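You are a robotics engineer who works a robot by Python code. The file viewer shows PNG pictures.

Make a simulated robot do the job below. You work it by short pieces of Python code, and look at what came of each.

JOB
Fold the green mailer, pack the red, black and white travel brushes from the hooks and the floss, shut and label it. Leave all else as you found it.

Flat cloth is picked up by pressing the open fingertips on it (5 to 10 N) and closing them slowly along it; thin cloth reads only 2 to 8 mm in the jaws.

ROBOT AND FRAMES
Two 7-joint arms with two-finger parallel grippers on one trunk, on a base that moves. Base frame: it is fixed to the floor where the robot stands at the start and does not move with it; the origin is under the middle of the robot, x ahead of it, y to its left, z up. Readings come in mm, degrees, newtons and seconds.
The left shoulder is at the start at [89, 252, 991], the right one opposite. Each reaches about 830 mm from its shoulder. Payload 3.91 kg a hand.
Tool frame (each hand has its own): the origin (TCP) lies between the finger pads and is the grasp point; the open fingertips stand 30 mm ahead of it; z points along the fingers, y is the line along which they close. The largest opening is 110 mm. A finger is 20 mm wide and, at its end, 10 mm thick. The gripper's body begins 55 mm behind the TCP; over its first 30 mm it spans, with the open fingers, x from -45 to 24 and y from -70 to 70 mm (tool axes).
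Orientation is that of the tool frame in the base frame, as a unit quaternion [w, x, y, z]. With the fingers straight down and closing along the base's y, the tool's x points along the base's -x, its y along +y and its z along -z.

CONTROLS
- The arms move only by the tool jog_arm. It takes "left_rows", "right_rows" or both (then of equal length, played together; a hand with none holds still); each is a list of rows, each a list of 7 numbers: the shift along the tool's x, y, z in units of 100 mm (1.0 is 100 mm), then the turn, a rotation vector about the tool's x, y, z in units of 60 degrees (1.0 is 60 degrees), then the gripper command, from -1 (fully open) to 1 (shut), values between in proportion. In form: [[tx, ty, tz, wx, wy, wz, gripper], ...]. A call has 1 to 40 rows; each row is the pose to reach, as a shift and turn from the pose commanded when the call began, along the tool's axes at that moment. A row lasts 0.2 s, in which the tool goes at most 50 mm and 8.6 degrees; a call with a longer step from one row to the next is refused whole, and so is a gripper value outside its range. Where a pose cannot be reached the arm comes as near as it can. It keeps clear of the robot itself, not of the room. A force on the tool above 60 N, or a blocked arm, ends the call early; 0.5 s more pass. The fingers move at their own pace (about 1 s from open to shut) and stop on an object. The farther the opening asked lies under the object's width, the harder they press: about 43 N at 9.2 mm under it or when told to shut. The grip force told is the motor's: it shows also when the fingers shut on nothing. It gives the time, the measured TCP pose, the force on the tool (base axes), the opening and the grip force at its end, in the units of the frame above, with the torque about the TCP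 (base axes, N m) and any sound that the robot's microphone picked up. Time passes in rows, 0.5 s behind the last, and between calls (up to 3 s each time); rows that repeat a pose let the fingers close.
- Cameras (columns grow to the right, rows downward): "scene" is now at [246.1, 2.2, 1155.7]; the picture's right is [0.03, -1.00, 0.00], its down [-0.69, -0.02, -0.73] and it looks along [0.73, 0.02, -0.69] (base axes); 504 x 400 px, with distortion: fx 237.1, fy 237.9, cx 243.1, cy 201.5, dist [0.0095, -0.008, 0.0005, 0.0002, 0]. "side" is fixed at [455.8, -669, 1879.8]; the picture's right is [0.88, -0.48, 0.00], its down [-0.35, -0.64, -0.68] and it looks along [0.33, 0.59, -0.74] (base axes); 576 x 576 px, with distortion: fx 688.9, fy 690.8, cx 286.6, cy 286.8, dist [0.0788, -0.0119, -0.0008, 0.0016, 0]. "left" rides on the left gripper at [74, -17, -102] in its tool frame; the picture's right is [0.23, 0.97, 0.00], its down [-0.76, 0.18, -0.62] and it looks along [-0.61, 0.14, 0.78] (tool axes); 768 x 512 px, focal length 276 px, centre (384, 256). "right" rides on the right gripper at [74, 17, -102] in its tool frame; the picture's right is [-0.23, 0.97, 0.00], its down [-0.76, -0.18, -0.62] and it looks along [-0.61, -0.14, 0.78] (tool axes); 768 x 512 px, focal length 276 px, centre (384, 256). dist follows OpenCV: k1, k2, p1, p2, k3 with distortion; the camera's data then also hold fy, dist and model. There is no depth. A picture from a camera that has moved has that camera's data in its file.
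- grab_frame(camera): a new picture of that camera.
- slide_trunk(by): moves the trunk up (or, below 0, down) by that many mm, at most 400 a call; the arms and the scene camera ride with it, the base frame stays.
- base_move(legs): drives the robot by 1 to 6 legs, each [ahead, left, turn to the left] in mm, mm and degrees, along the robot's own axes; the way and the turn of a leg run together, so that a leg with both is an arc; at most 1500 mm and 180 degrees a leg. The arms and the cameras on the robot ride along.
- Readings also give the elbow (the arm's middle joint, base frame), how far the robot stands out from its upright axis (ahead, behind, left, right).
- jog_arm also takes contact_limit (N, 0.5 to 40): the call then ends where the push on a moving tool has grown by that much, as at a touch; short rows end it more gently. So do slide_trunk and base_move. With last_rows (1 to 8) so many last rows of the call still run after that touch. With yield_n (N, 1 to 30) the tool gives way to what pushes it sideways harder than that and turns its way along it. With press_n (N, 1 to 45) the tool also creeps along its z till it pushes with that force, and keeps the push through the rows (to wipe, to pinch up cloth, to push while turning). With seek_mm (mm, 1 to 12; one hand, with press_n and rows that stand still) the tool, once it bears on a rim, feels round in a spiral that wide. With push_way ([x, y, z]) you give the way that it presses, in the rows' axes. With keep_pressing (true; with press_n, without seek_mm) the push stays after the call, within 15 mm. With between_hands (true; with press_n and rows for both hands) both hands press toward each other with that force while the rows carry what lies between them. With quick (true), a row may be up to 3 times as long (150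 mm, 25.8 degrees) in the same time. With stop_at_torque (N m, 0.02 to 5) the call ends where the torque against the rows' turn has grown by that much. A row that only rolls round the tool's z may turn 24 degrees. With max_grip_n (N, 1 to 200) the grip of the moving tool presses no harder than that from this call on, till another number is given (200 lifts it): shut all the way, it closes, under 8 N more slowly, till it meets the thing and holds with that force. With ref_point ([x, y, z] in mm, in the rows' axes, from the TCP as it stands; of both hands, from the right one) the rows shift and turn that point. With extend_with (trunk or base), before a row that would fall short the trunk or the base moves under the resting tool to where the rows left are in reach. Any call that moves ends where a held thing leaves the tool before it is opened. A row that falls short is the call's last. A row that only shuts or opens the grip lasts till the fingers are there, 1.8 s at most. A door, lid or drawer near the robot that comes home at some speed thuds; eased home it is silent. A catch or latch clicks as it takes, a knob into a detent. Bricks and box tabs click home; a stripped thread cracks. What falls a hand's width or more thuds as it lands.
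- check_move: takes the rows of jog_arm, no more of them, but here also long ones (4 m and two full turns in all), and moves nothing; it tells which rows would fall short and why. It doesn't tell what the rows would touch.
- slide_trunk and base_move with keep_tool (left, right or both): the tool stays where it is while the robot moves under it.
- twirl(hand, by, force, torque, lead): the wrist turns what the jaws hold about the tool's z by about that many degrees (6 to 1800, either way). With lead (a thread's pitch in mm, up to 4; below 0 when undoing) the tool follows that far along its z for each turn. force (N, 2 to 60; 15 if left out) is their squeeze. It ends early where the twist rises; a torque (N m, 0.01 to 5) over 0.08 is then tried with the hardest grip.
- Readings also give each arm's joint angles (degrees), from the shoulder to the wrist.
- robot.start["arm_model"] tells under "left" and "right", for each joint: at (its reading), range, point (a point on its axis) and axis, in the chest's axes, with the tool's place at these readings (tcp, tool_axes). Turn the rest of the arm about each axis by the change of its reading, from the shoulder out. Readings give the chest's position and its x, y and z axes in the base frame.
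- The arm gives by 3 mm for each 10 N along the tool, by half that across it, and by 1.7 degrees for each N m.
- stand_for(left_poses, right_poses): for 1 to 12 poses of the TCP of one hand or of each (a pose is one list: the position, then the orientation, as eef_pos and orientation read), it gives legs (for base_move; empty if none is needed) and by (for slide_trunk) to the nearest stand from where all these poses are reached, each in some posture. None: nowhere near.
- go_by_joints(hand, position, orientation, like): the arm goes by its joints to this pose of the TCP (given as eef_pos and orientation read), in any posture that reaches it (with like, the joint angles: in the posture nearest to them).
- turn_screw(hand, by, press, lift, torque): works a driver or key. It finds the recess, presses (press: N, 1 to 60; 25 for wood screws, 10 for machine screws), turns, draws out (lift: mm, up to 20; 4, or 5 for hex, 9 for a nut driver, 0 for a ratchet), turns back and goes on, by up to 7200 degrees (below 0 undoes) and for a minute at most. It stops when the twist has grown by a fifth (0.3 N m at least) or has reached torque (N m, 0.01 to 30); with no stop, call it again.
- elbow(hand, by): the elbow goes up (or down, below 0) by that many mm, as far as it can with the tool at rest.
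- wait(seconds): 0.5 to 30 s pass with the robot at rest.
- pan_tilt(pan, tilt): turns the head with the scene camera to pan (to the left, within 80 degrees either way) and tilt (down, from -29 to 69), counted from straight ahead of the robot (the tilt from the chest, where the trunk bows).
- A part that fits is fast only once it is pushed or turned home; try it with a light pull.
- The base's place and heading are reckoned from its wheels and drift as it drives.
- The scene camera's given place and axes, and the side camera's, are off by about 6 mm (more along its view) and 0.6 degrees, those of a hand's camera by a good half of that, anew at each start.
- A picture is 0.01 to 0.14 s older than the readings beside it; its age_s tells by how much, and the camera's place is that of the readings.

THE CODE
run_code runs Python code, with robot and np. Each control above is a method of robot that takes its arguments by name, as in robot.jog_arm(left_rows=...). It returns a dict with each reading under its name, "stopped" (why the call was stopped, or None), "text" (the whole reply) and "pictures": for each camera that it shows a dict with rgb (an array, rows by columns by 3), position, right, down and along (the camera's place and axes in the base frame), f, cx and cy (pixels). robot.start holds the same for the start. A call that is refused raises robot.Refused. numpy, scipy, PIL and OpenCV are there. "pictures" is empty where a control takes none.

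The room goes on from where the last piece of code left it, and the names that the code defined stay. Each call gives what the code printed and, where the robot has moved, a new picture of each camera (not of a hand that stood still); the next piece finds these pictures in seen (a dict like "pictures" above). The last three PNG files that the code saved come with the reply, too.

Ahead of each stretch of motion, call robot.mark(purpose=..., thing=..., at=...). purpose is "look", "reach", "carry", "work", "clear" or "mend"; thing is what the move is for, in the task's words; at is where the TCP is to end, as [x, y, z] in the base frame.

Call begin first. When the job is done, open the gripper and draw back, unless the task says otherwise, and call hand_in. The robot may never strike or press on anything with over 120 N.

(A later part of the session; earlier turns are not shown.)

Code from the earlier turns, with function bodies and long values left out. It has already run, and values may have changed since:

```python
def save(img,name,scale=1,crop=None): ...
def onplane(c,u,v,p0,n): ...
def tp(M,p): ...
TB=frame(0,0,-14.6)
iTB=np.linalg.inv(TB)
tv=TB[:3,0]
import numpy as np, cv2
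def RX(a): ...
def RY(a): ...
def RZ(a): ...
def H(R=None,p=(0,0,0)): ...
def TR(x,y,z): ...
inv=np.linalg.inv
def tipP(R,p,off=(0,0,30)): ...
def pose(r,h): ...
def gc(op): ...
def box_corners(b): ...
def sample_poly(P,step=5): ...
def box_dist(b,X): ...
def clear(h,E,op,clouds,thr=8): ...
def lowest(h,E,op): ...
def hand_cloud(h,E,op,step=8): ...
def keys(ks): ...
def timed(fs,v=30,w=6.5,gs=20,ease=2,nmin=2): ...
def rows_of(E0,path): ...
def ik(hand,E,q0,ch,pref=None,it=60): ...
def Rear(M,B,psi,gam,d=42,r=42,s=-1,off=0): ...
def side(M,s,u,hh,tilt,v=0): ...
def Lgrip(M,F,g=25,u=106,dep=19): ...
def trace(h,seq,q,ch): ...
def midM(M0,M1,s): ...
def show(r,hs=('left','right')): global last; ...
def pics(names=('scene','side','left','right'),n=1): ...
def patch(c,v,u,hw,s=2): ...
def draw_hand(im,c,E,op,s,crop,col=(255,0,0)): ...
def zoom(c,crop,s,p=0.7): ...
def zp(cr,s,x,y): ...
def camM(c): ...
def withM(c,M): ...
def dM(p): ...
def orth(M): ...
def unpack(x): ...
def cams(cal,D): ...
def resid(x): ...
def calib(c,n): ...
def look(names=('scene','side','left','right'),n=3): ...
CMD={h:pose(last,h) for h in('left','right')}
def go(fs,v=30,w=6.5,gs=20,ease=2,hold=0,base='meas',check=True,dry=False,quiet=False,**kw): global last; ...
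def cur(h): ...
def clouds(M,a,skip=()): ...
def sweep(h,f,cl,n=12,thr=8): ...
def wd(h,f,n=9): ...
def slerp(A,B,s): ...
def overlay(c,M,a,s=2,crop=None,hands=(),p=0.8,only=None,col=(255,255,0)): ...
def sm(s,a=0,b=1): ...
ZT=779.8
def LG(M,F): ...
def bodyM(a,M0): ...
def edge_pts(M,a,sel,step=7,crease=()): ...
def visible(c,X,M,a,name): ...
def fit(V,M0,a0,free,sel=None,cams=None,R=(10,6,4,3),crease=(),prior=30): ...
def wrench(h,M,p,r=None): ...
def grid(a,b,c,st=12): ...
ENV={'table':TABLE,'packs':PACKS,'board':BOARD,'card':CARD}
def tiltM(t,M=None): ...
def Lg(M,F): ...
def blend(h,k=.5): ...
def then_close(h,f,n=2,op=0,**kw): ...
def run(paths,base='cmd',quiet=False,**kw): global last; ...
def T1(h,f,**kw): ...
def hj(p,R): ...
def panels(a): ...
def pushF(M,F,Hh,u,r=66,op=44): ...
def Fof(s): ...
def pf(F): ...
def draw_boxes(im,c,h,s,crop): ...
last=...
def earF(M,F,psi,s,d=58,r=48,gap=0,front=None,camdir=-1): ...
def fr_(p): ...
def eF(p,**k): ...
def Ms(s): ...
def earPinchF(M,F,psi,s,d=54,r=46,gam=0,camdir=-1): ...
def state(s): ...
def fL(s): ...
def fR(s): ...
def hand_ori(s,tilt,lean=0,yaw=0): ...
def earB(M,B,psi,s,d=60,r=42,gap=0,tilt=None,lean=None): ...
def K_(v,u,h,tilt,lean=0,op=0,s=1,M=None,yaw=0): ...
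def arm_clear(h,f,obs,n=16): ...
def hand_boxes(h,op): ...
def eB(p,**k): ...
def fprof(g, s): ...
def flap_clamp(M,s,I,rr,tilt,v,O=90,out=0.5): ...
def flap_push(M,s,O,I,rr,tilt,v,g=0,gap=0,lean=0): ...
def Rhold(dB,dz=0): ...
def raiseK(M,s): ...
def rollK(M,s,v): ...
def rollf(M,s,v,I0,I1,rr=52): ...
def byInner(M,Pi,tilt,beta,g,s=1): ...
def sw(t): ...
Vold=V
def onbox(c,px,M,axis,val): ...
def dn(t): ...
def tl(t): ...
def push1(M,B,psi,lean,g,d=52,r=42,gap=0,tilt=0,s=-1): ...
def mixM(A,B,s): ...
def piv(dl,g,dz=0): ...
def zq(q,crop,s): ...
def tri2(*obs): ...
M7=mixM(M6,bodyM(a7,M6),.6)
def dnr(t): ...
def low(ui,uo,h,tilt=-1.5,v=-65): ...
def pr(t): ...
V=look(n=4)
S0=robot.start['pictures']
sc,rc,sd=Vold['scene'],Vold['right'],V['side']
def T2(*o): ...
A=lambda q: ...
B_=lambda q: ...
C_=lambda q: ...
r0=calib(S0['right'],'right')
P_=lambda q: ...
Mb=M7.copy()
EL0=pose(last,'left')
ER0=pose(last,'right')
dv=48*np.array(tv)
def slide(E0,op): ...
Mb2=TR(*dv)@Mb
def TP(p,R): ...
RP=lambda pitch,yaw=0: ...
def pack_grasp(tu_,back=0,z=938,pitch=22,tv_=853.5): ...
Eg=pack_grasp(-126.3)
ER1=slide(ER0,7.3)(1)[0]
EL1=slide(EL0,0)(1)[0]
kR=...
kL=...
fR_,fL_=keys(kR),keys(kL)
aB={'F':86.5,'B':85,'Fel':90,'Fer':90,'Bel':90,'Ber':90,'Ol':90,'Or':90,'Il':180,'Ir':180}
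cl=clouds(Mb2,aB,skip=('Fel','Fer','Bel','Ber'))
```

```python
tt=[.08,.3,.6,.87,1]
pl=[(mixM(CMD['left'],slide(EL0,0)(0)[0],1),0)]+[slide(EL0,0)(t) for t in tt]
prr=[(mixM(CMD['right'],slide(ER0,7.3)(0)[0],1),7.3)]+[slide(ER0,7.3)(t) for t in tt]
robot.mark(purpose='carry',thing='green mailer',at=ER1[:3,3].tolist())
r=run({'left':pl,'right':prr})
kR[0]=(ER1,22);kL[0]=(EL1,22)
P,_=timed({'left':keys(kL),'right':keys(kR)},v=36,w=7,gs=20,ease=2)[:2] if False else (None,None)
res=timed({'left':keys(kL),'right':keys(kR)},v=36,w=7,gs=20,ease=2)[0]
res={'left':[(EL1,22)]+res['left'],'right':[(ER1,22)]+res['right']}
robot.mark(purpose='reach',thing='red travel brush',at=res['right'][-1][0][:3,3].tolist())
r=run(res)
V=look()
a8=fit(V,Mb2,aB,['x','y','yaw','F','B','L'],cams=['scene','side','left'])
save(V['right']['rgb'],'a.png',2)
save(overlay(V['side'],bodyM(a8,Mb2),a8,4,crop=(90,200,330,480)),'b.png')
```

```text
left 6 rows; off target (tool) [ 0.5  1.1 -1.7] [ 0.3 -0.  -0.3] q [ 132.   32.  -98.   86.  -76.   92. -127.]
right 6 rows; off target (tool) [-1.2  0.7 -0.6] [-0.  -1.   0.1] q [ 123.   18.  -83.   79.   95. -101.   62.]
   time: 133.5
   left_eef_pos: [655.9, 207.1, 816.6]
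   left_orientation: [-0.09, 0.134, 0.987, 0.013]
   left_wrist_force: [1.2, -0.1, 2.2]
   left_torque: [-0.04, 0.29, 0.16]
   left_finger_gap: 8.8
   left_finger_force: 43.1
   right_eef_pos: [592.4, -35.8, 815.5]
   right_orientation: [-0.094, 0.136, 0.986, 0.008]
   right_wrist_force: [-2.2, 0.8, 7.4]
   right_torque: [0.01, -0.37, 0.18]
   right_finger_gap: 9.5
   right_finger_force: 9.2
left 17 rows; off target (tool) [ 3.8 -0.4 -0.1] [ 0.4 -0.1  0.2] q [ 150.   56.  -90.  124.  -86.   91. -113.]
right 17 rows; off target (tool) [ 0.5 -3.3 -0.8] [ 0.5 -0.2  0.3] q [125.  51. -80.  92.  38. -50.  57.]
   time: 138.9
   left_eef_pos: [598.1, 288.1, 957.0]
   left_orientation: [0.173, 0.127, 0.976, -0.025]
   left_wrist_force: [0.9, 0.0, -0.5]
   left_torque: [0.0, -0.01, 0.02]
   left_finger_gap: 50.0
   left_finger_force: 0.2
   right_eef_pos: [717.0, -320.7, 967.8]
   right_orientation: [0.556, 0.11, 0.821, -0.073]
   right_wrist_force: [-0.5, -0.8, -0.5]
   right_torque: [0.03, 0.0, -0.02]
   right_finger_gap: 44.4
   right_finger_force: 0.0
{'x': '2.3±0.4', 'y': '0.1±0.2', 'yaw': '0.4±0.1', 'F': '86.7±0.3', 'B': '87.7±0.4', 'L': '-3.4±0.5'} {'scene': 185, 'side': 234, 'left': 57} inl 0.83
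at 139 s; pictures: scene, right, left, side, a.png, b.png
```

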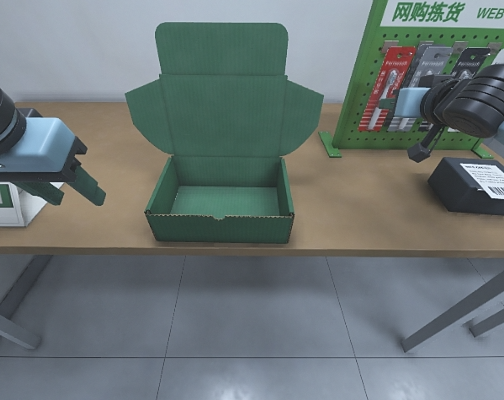

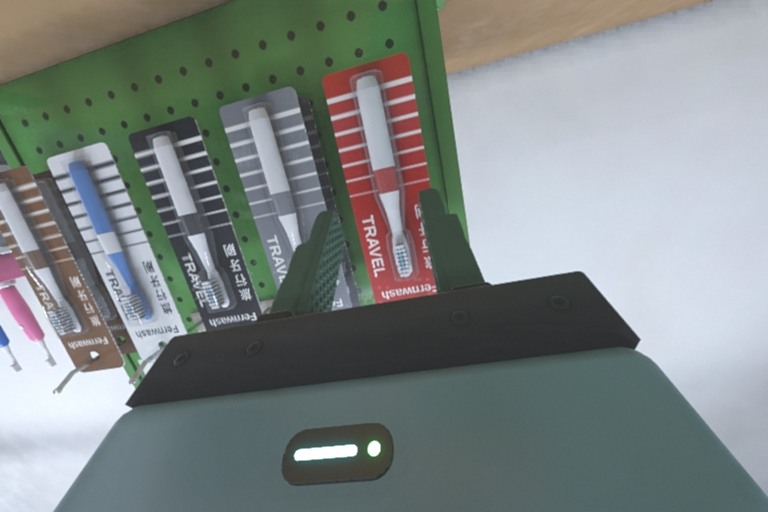

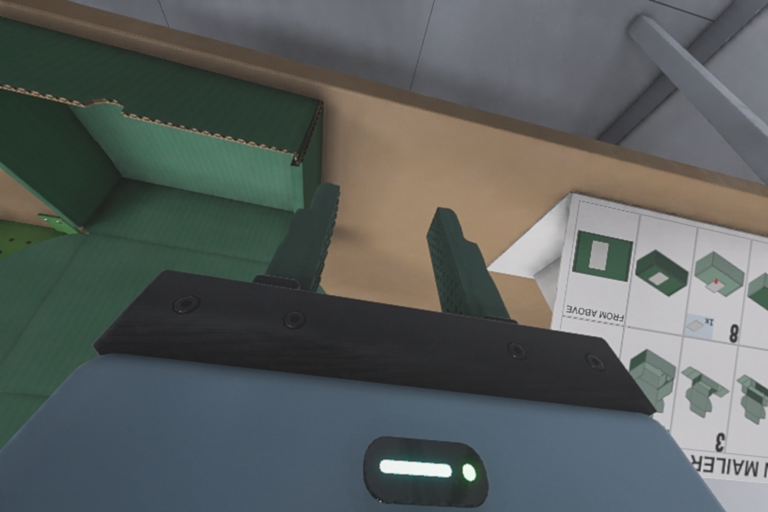

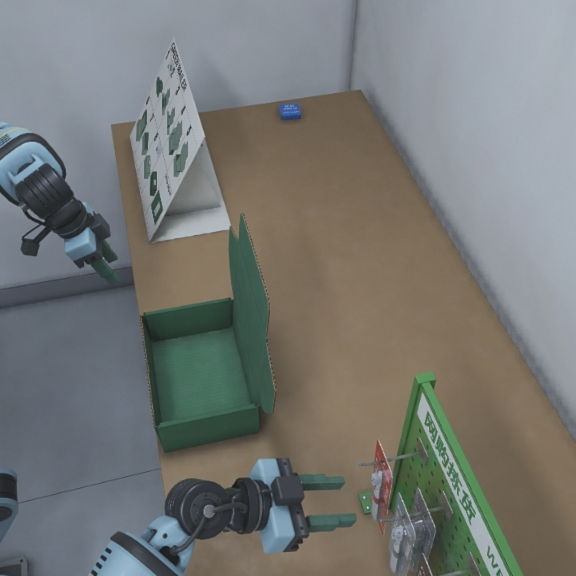

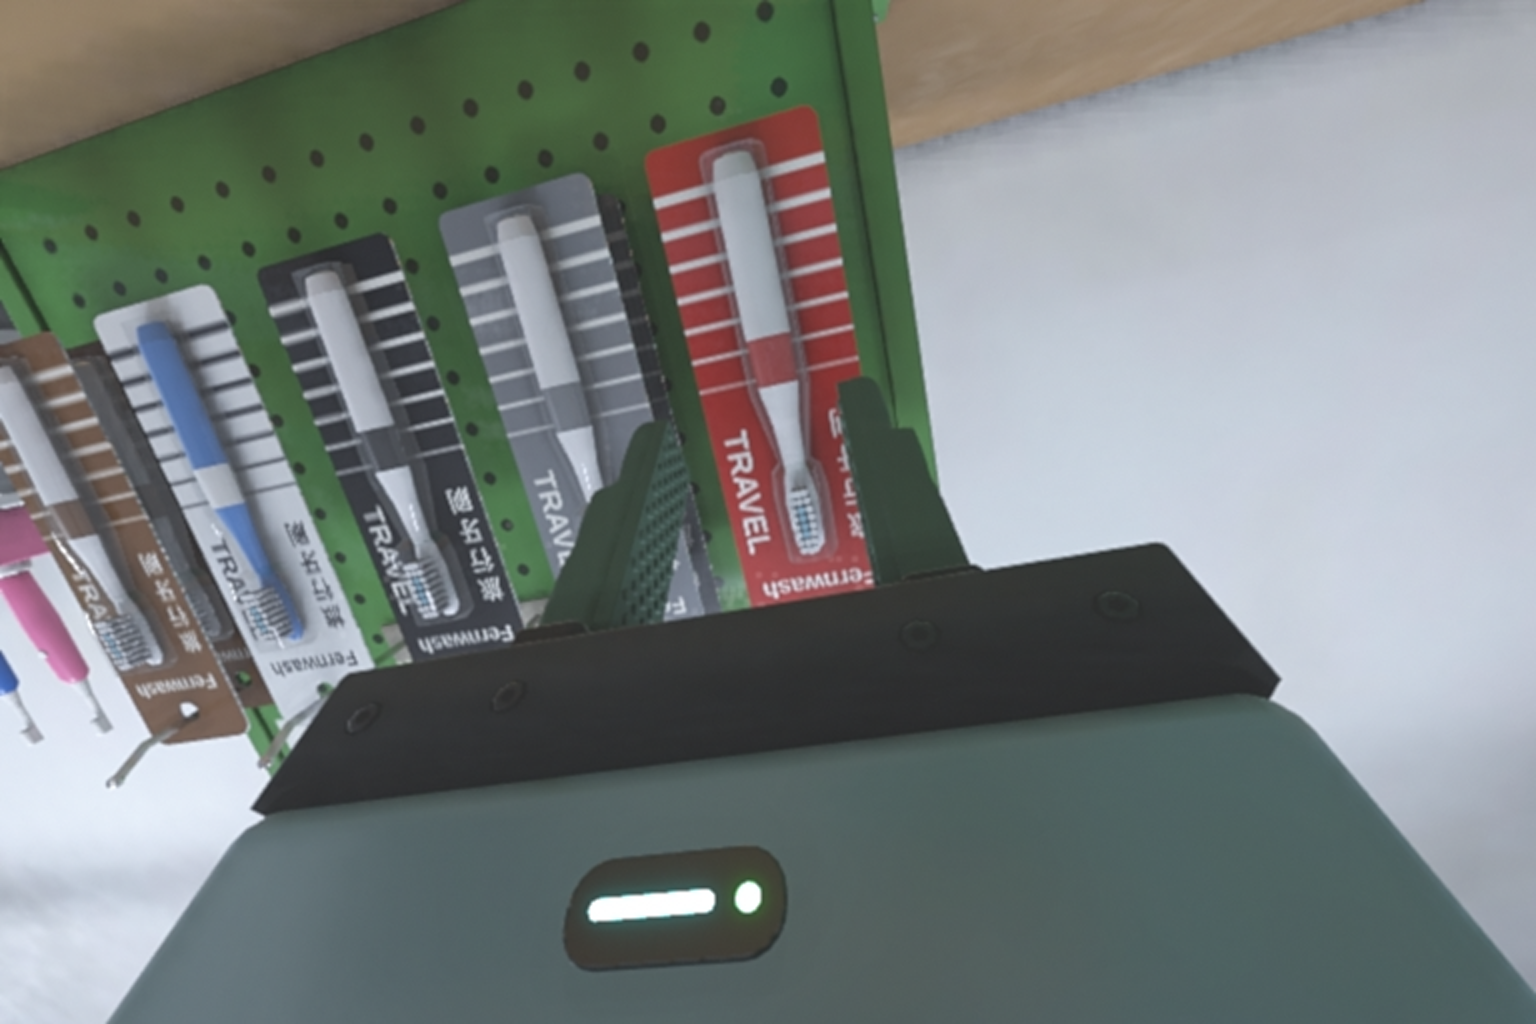

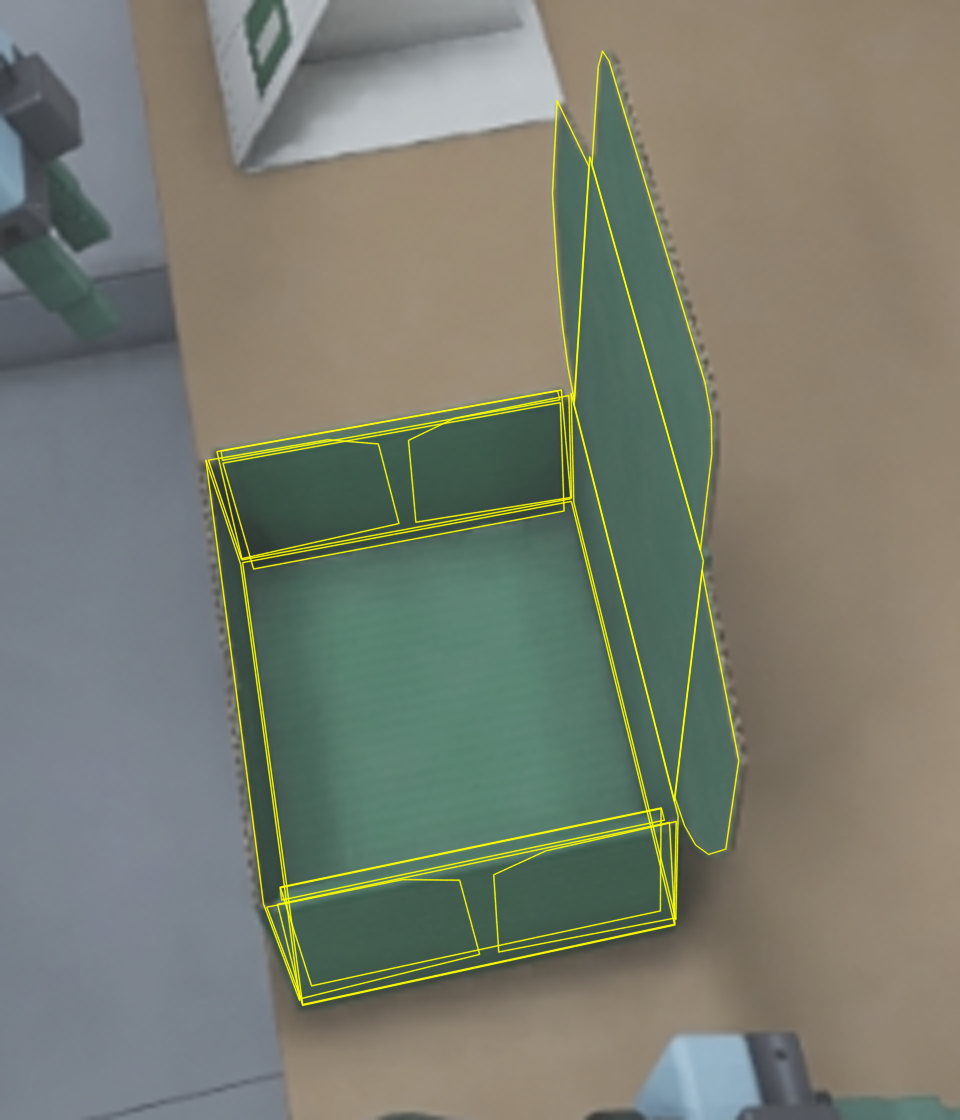

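```python
M8=bodyM(a8,Mb2);M8[2,3]=780.9;a8={k:v for k,v in a8.items() if k not in('x','y','z','yaw','tilt','roll')}
rn=V['right'];N_=lambda q:(rn,zq(q,(0,0),2))
for nm,a,b in [('red BL',(55,914),(816,103)),('red BR',(252,916),(644,152)),('red band top',(277,642),(778,385)),('black band',(873,645),(392,468)),('white band',(1168,645),(231,508)),('black BL',(597,913),(389,232)),('black BR',(792,915),(257,267)),('white BL',(858,918),(209,283)),('white BR',(1058,922),(93,316))]:
    print(nm,T2(A(a),N_(b)))
print(tp(iTB@pose(last,'right'),[0,0,30]),tp(iTB@CMD['right'],[0,0,30]))
# pack frame: x up the card, y left, z = out of the card's back ; origin on the card at the grip height
def packF(tu_): return TB@H(np.array([[0,0,1.],[0,-1,0],[1,0,0]])@np.eye(3),[854.5,tu_,938])
PK=packF(-126.3);print(np.linalg.det(PK[:3,:3]))
Gp=inv(PK)@pack_grasp(-126.3)   # tool in pack frame
def pack_at(v,u,h,roll=0,pitch=0,yaw=0,M=None):
    M=M8 if M is None else M
    R0=np.array([[0,-1.,0],[-1,0,0],[0,0,-1]])  # pack x -> -u, z -> down
    return M@H(RZ(yaw)@RY(-roll)@RX(pitch)@R0,[v,u,h])
packpts=np.array([[x,y,z] for x in np.linspace(-73,117,20) for y in(-28.5,0,28.5) for z in(0,)])
Pp=pack_at(46,22,12,roll=17);E=Pp@Gp;print(np.linalg.det(Pp[:3,:3]),(inv(M8)@E).round(2));Y=np.array([tp(inv(M8)@Pp,p) for p in packpts]);print(Y.min(0),Y.max(0))
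cl=clouds(M8,a8,skip=('Fel','Fer','Bel','Ber'));print(clear('right',E,40,cl,25),wd('right',lambda s:(E,0),1))
```

```text
red BL (array([852.7, -95.7, 867.6]), np.float64(0.5))
red BR (array([ 850.4, -151.6,  868.2]), np.float64(0.1))
red band top (array([ 844.9, -124.5,  948. ]), np.float64(0.0))
black band (array([ 849.9, -282.5,  947.6]), np.float64(1.6))
white band (array([ 850.6, -361.3,  949. ]), np.float64(1.5))
black BL (array([ 850.8, -248.4,  869.7]), np.float64(1.8))
black BR (array([ 875.1, -326.3,  858.9]), np.float64(1.4))
white BL (array([ 862.8, -336.3,  864. ]), np.float64(0.8))
white BR (array([ 868. , -401. ,  861.3]), np.float64(1.1))
[ 802.5 -129.9  956.7] [ 803.4 -126.3  956.8]
1.0000000000000002
0.9999999999999992 [[-0.1  1.   0.3 36.5]
 [ 0.9 -0.   0.4 10.7]
 [ 0.4  0.3 -0.9 43.1]
 [ 0.   0.   0.   1. ]]
[ 18.7 -95.    3.7] [73.3 95.  20.3]
[('f+', 'base', 18.9), ('f-', 'base', 4.3), ('F-', 'base', 18.1), ('f+', 'B', 11.5), ('F+', 'B', 12.9), ('body', 'B', 18.2), ('body', 'L', 8.7)] [561.]
at 139 s; pictures: none, as the robot has not moved
```

```python
Eg=pack_grasp(-125+3,tv_=853)
f=keys([(CMD['right'],44),(Eg,40)])
pth=T1('right',f,v=20,w=5,gs=20,ease=2)+[(Eg,0)]*3
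robot.mark(purpose='reach',thing='red travel brush',at=Eg[:3,3].tolist())
r=run({'right':pth},max_grip_n=14)
print(tp(iTB@pose(last,'right'),[-10,0,30]))
V=look()
save(V['right']['rgb'],'a.png',2)
save(zoom(V['side'],(280,410,460,576),6,p=.8),'b.png')
```

```text
right 8 rows; off target (tool) [ 0.3 -2.9 -1. ] [ 0.5 -0.4  0.4] q [124.  44. -82.  79.  38. -44.  55.]
   time: 142.4
   right_eef_pos: [762.4, -327.7, 949.4]
   right_orientation: [0.557, 0.11, 0.82, -0.073]
   right_wrist_force: [-0.5, 0.0, 0.4]
   right_mean force: [0.51, -0.48, 0.12]
   right_torque: [0.02, -0.01, -0.01]
   right_finger_gap: 20.2
   right_finger_force: 10.5
[ 852.  -125.3  947.6]
at 142 s; pictures: scene, right, side, a.png, b.png
```

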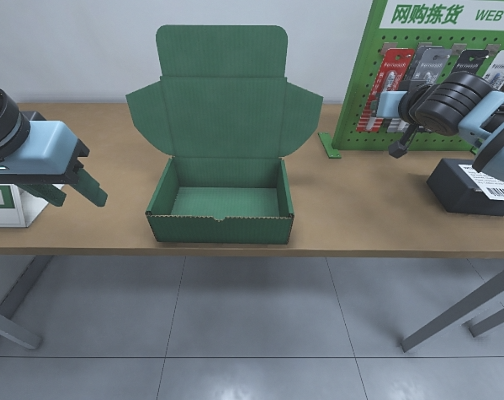

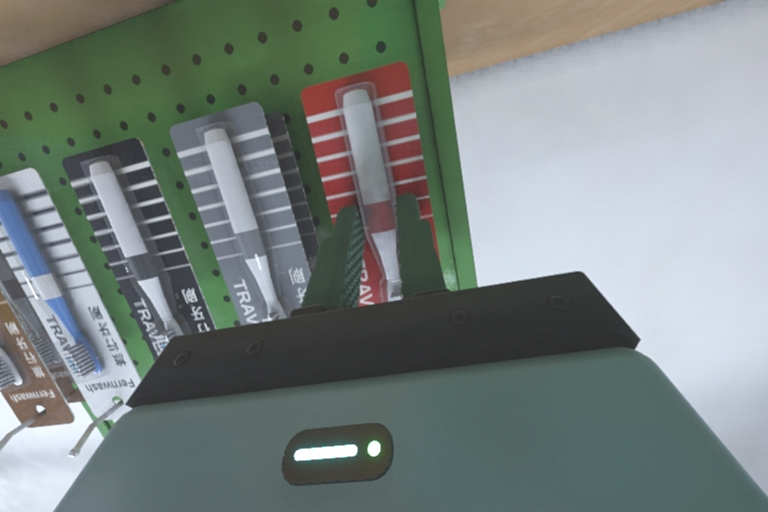

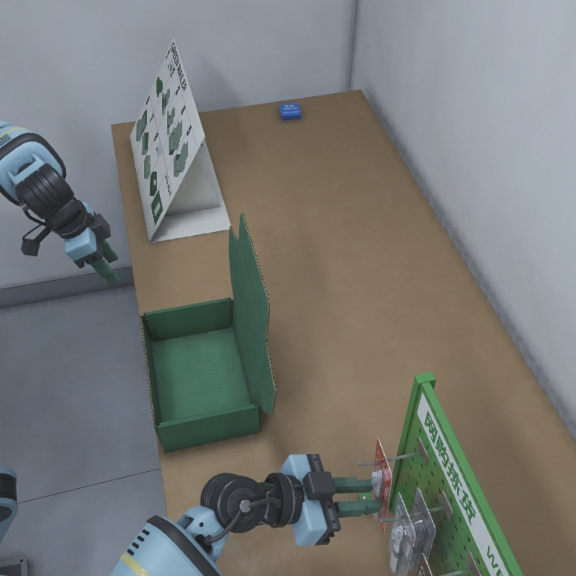

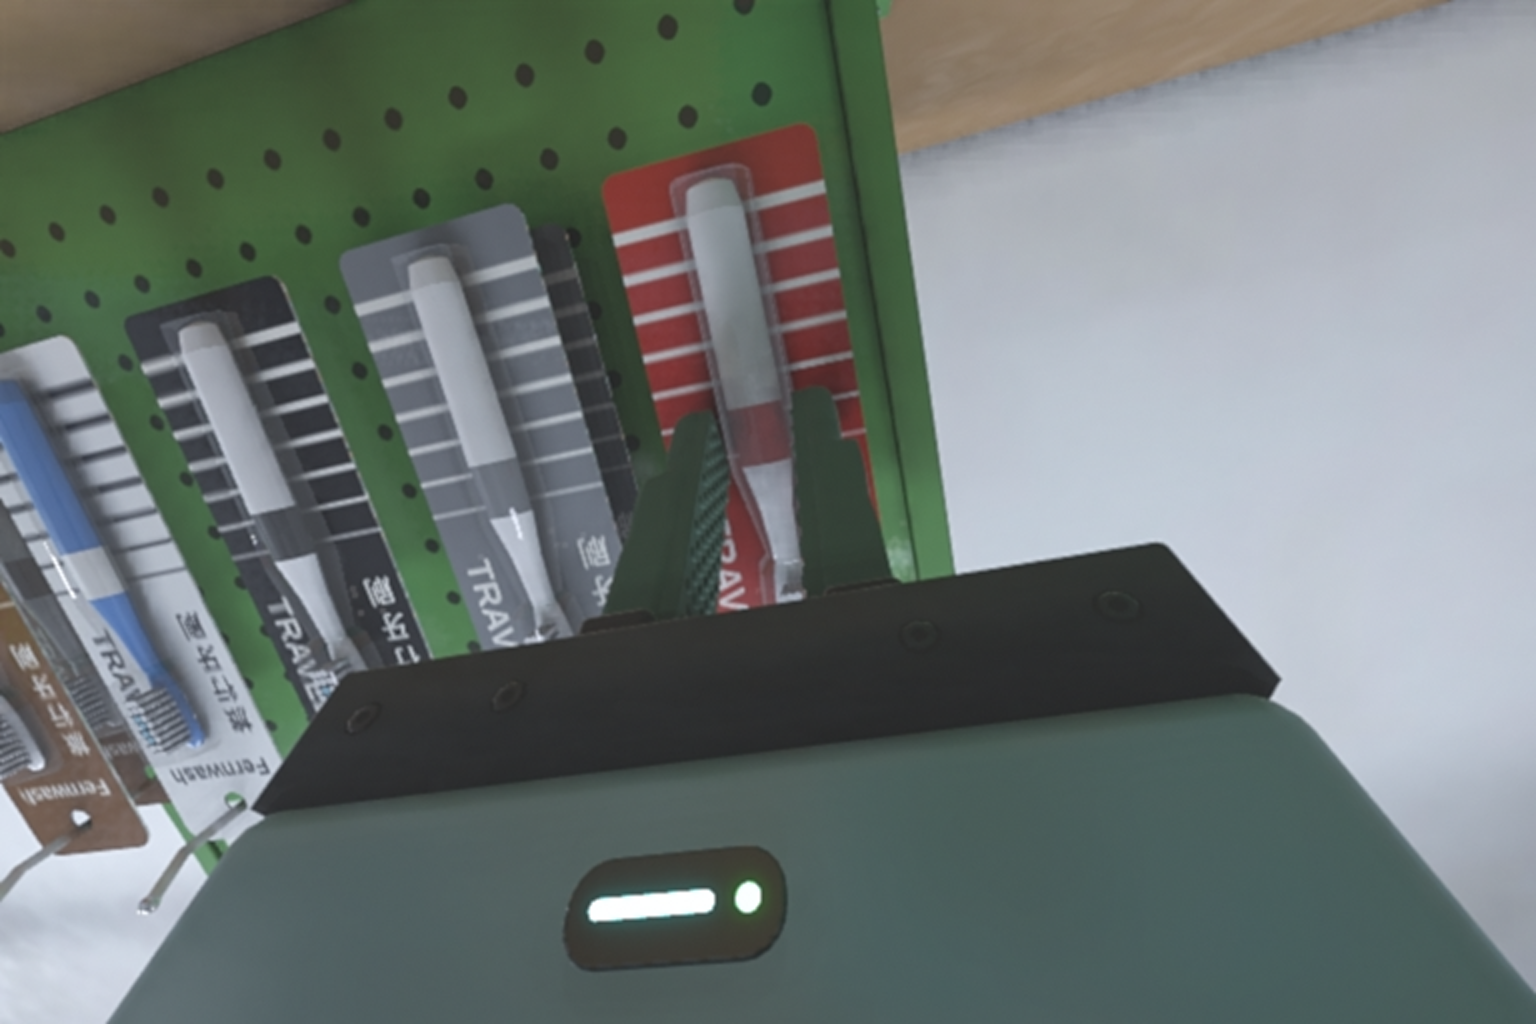

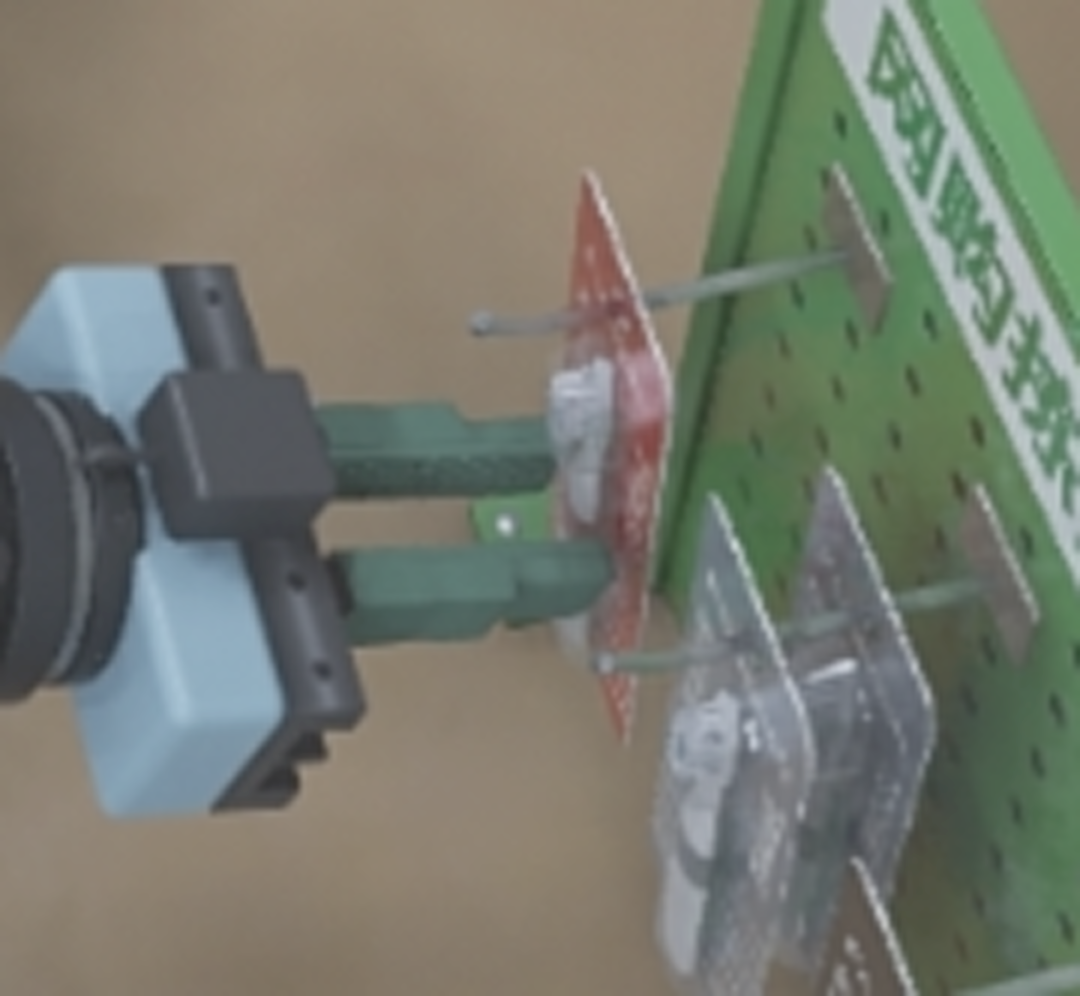

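```python
def unhook(E0):
    return [(TR(*(np.array(tv)*d))@TR(0,0,z)@E0,0) for d,z in[(-2,1.8),(-8,2.5),(-16,2.7),(-23,5),(-30,8),(-37,11),(-47,14.5),(-60,17)]]
def held(E,G): return np.array([tp(E@inv(G),p) for p in packpts])
def carry_keys(E0,Pp,G,Pup):
    Ee=Pp@G;Eu=Pup@G
    def mid(s,p): return TB@H((iTB@mixM(E0,Eu,s))[:3,:3],p)
    p0=tp(iTB,E0[:3,3])
    return [(E0,0),(mid(.18,[715,p0[1]*.78+20,985]),0),(mid(.55,[645,min(60,p0[1]*.2+70),985]),0),(mid(.88,[632,205,950]),0),(Eu,0),(Ee,0)]
def chk_held(f,G,obs,n=24,thr=25):
    best={}
    for s in np.linspace(0,1,n):
        Y=held(f(s)[0],G)
        for k,X in obs.items():
            from scipy.spatial import cKDTree
            m=cKDTree(X).query(Y)[0].min()
            if m<best.get(k,(1e9,))[0]: best[k]=(round(float(m)),round(float(s),2))
    return {k:v for k,v in best.items() if v[0]<thr}
g3=lambda a,b,c:np.array([tp(TB,[x,y,z]) for x in a for y in b for z in c])
ENV['printer']=g3(np.arange(600,765,8),np.arange(-385,-262,8),[800,830,860])
PK=packF(-125.3);Gr=inv(PK)@pose(last,'right');print(Gr.round(2))
uh=unhook(CMD['right'])
Pp=pack_at(46,22,13,roll=17);Pup=pack_at(22,22,118,roll=17)
kc=carry_keys(uh[-1][0],Pp,Gr,Pup);fc=keys(kc)
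obs={**cl,**ENV}
print(chk_held(fc,Gr,obs));sweep('right',fc,obs,n=20,thr=10);print(wd('right',fc),arm_clear('right',fc,obs))
robot.mark(purpose='carry',thing='red travel brush',at=kc[-1][0][:3,3].tolist())
r=run({'right':uh})
V=look()
save(zoom(V['side'],(240,400,460,576),5,p=.8),'b.png')
```

```text
[[ -0.9   0.   -0.4  11.4]
 [ -0.   -1.    0.   -0.4]
 [ -0.4   0.    0.9 -34.1]
 [  0.    0.    0.    1. ]]
{'base': (5, 1.0), 'B': (13, 1.0), 'L': (22, 0.91), 'Sl': (23, 0.87), 'Il': (21, 0.91), 'table': (6, 1.0), 'packs': (17, 0.0)}
1.0 [('body', 'L', 8.7)]
[474. 449. 442. 452. 474. 499. 537. 560. 563.] {'F': (51, 1.0), 'L': (60, 1.0), 'T': (68, 1.0), 'Wr': (74, 1.0), 'Or': (48, 1.0), 'Sr': (48, 1.0), 'Ir': (51, 1.0)}
right 8 rows; off target (tool) [-0.3 -2.3 -0.5] [ 0.5 -0.4  0.4] q [124.  52. -80.  96.  36. -52.  59.]
   time: 144.4
   right_eef_pos: [705.2, -312.1, 966.7]
   right_orientation: [0.557, 0.11, 0.82, -0.073]
   right_wrist_force: [0.5, 0.2, -0.4]
   right_torque: [-0.02, 0.0, 0.02]
   right_finger_gap: 20.2
   right_finger_force: 11.4
at 144 s; pictures: scene, right, side, b.png
```

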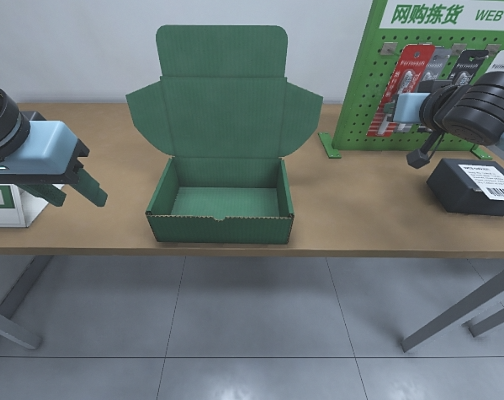

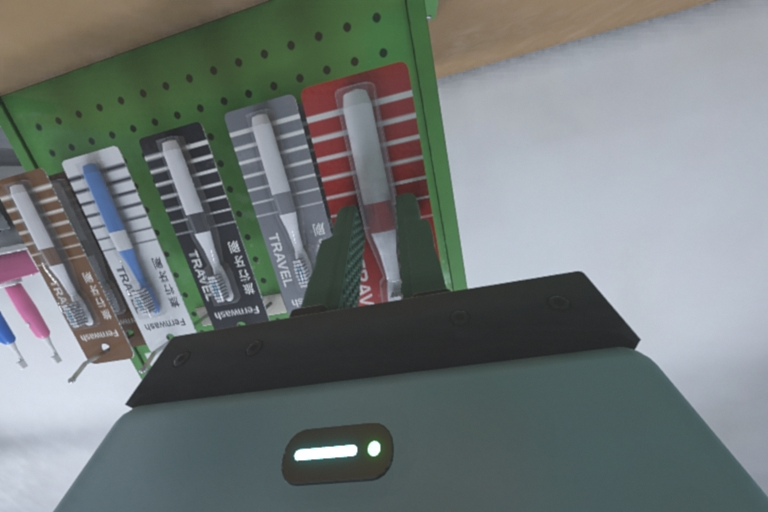

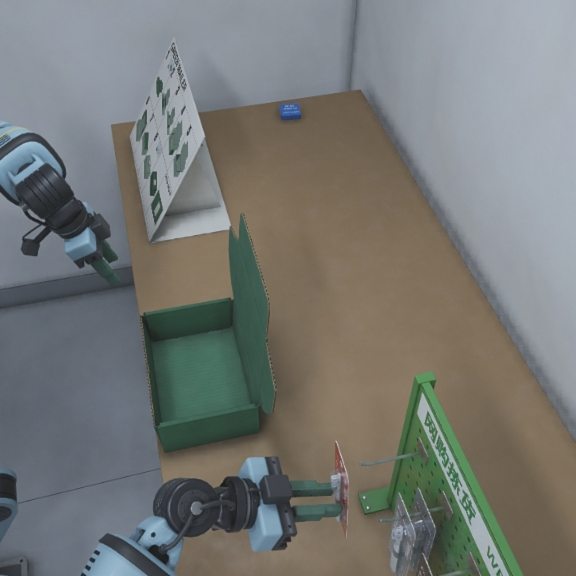

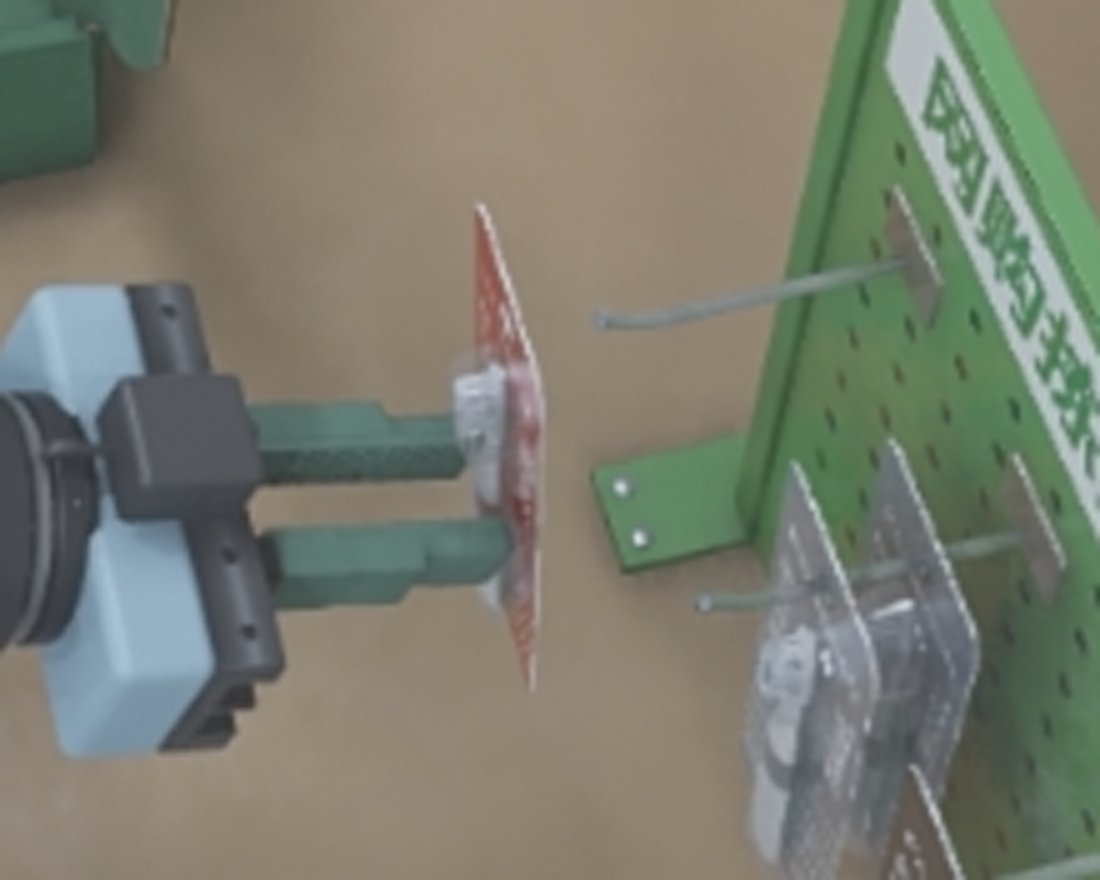

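```python
Gr=H(RY(-1.8))@Gr if False else Gr
tiltP=H(RY(1.8))
# which sign puts the card's top toward the robot (pack -z)?
sg=1 if tp(tiltP,[117,0,0])[2]<0 else -1
PKt=PK@H(RY(1.8*sg));Gr=inv(PKt)@(PK@Gr)
Pp=pack_at(45,22,14,roll=18);Pup=pack_at(22,22,118,roll=18)
kc=carry_keys(CMD['right'],Pp,Gr,Pup);fc=keys(kc)
print(chk_held(fc,Gr,obs));sweep('right',fc,obs,n=20,thr=10)
r=go({'right':fc},v=40,w=7.5,gs=20,ease=3,hold=1)
V=look()
print(tp(inv(M8)@pose(last,'right'),[0,0,30]))
save(V['right']['rgb'],'a.png',2)
```

```text
{'base': (5, 1.0), 'B': (14, 1.0), 'L': (23, 0.91), 'Sl': (23, 0.87), 'Il': (21, 0.91), 'table': (7, 1.0), 'packs': (15, 0.0)}
right 22 rows; off target (tool) [-1.7  2.9  1.6] [-0.4  0.1  0.4] q [111.   5. -65.  70.  65. -77. 145.]
   time: 148.9
   right_eef_pos: [720.3, 67.5, 825.9]
   right_orientation: [-0.003, 0.752, 0.609, 0.252]
   right_wrist_force: [-0.1, 0.5, 0.1]
   right_torque: [0.03, 0.02, -0.05]
   right_finger_gap: 20.2
   right_finger_force: 11.5
[46.7 20.5 18.8]
at 149 s; pictures: scene, right, side, a.png
```

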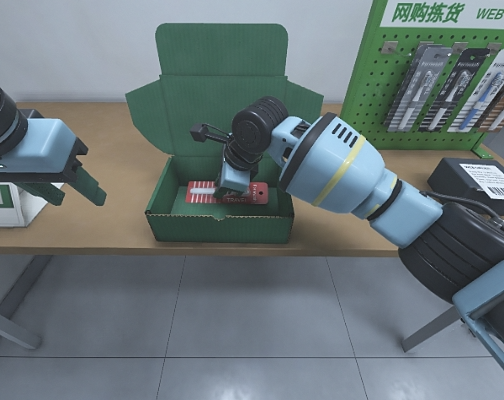

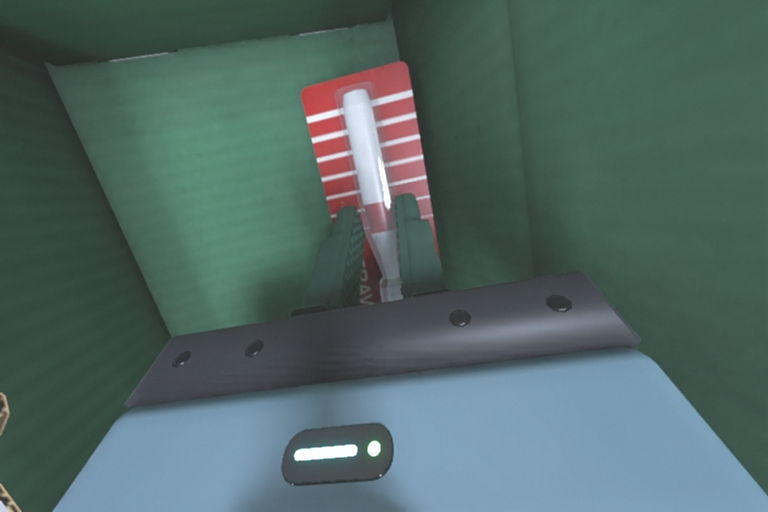

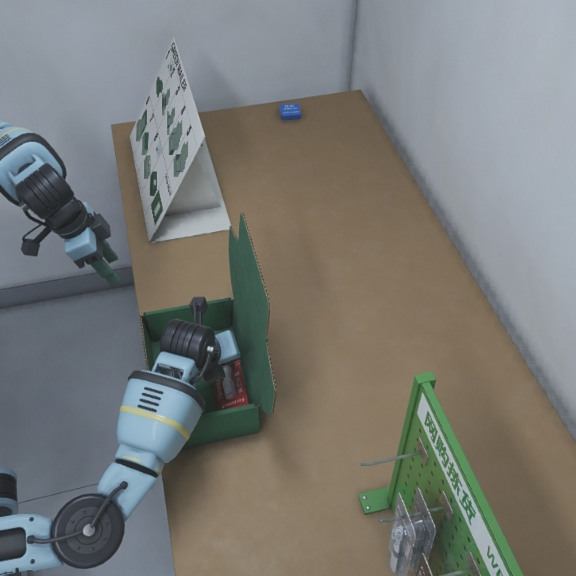

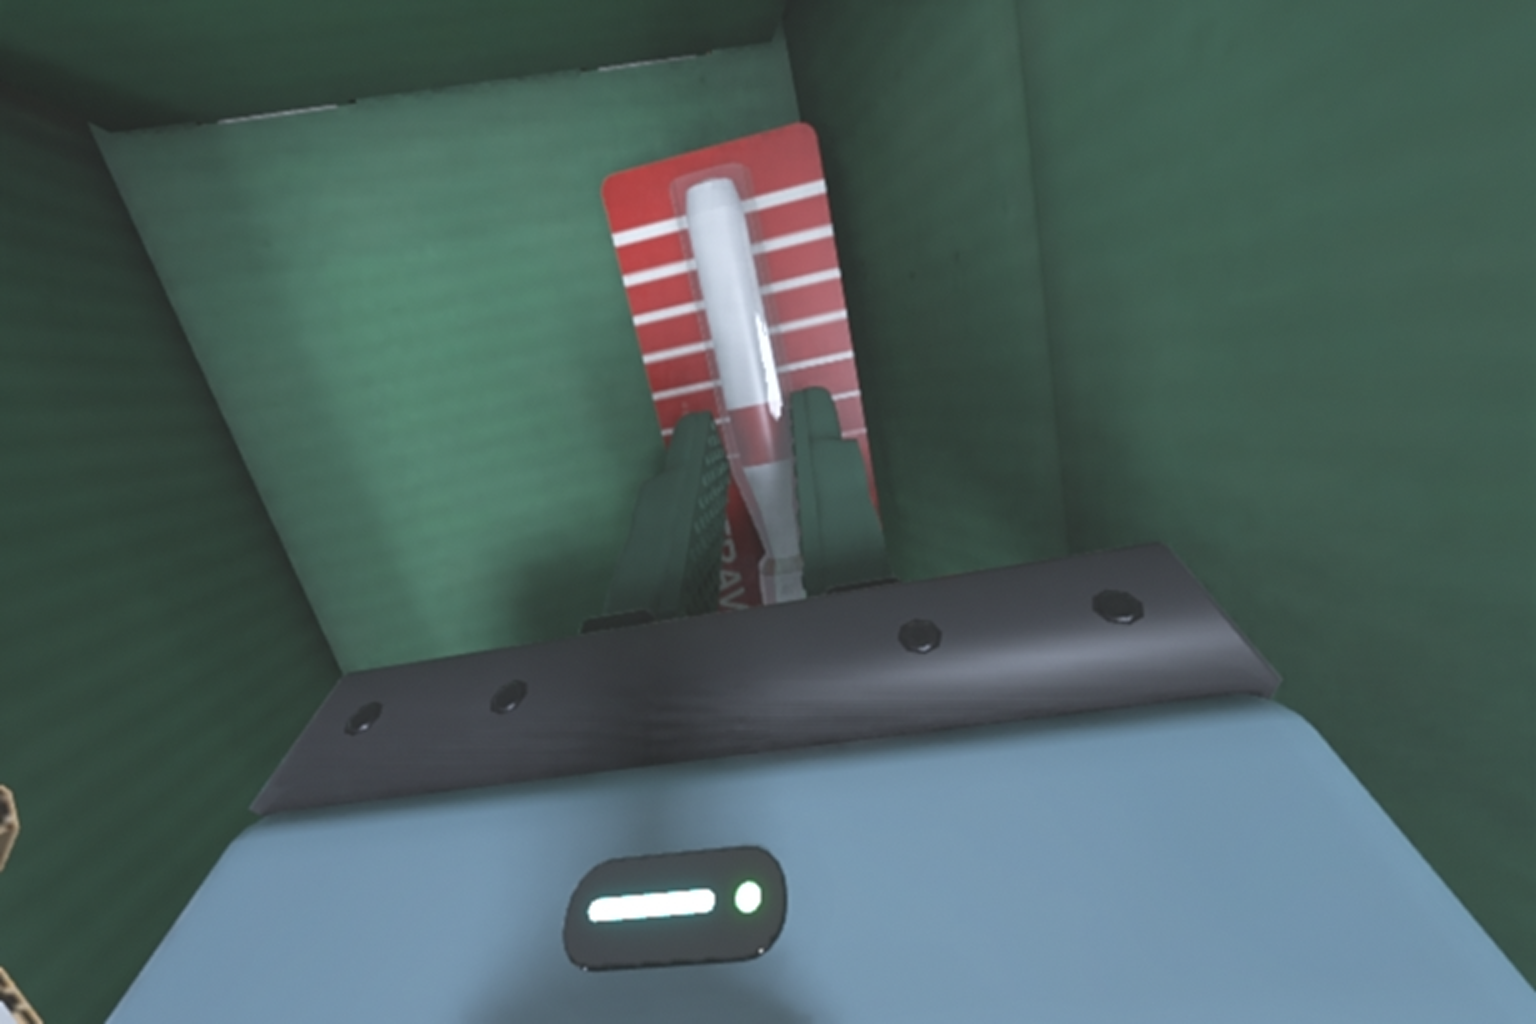

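```python
def back_keys(Ee,Eu,tu_,dtu=3):
    Eg=pack_grasp(tu_+dtu,tv_=853.5);Ep=Eg@TR(0,0,-48)
    def mid(s,p): return TB@H((iTB@mixM(Eu,Ep,s))[:3,:3],p)
    return [(Ee,33),(Eu,36),(mid(.15,[632,195,950]),38),(mid(.5,[650,10,985]),42),(mid(.85,[712,tu_*.85,985]),44),(Ep,44)],Eg
Ee=TR(0,0,-2.5)@CMD['right']
kb,Eg=back_keys(Ee,Pup@Gr,-283.5)
fb_=keys(kb+[(Eg,42)])
sweep('right',fb_,{k:v for k,v in obs.items() if k!='packs'},n=26,thr=14);print(wd('right',fb_),arm_clear('right',fb_,obs))
robot.mark(purpose='clear',thing='red travel brush',at=kb[1][0][:3,3].tolist())
r=run({'right':[(Ee,0),(Ee,33),(Ee,33)]},quiet=True)
robot.mark(purpose='reach',thing='black travel brush',at=Eg[:3,3].tolist())
r=go({'right':keys(kb)},v=42,w=7.5,gs=20,ease=2)
V=look()
print(tp(iTB@pose(last,'right'),[0,0,30]),tp(iTB@CMD['right'],[0,0,30]))
save(V['right']['rgb'],'a.png',2)
```

```text
0.0 [('f-', 'base', 5.7), ('body', 'L', 10.4), ('f-', 'table', 7.2)]
[557. 550. 500. 464. 441. 439. 458. 493. 574.] {'F': (42, 0.0), 'L': (63, 0.0), 'T': (73, 0.0), 'Wr': (74, 0.0), 'Or': (40, 0.0), 'Sr': (40, 0.0), 'Ir': (43, 0.0)}
right 3 rows; off target (tool) [-3.1  3.   2.1] [-0.4  0.2  0.4] q [111.   6. -65.  70.  65. -76. 145.]
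right 21 rows; off target (tool) [-0.2 -1.9 -1.9] [ 0.  -0.5  0.1] q [120.  61. -73.  79.  58. -37.  28.]
   time: 154.5
   right_eef_pos: [679.5, -468.8, 968.2]
   right_orientation: [0.558, 0.106, 0.82, -0.071]
   right_wrist_force: [-0.1, 0.0, 0.4]
   right_torque: [-0.02, -0.04, 0.0]
   right_finger_gap: 43.7
   right_finger_force: 0.0
[ 803.6 -282.4  957.2] [ 805.2 -280.5  956. ]
at 154 s; pictures: scene, right, side, a.png
```

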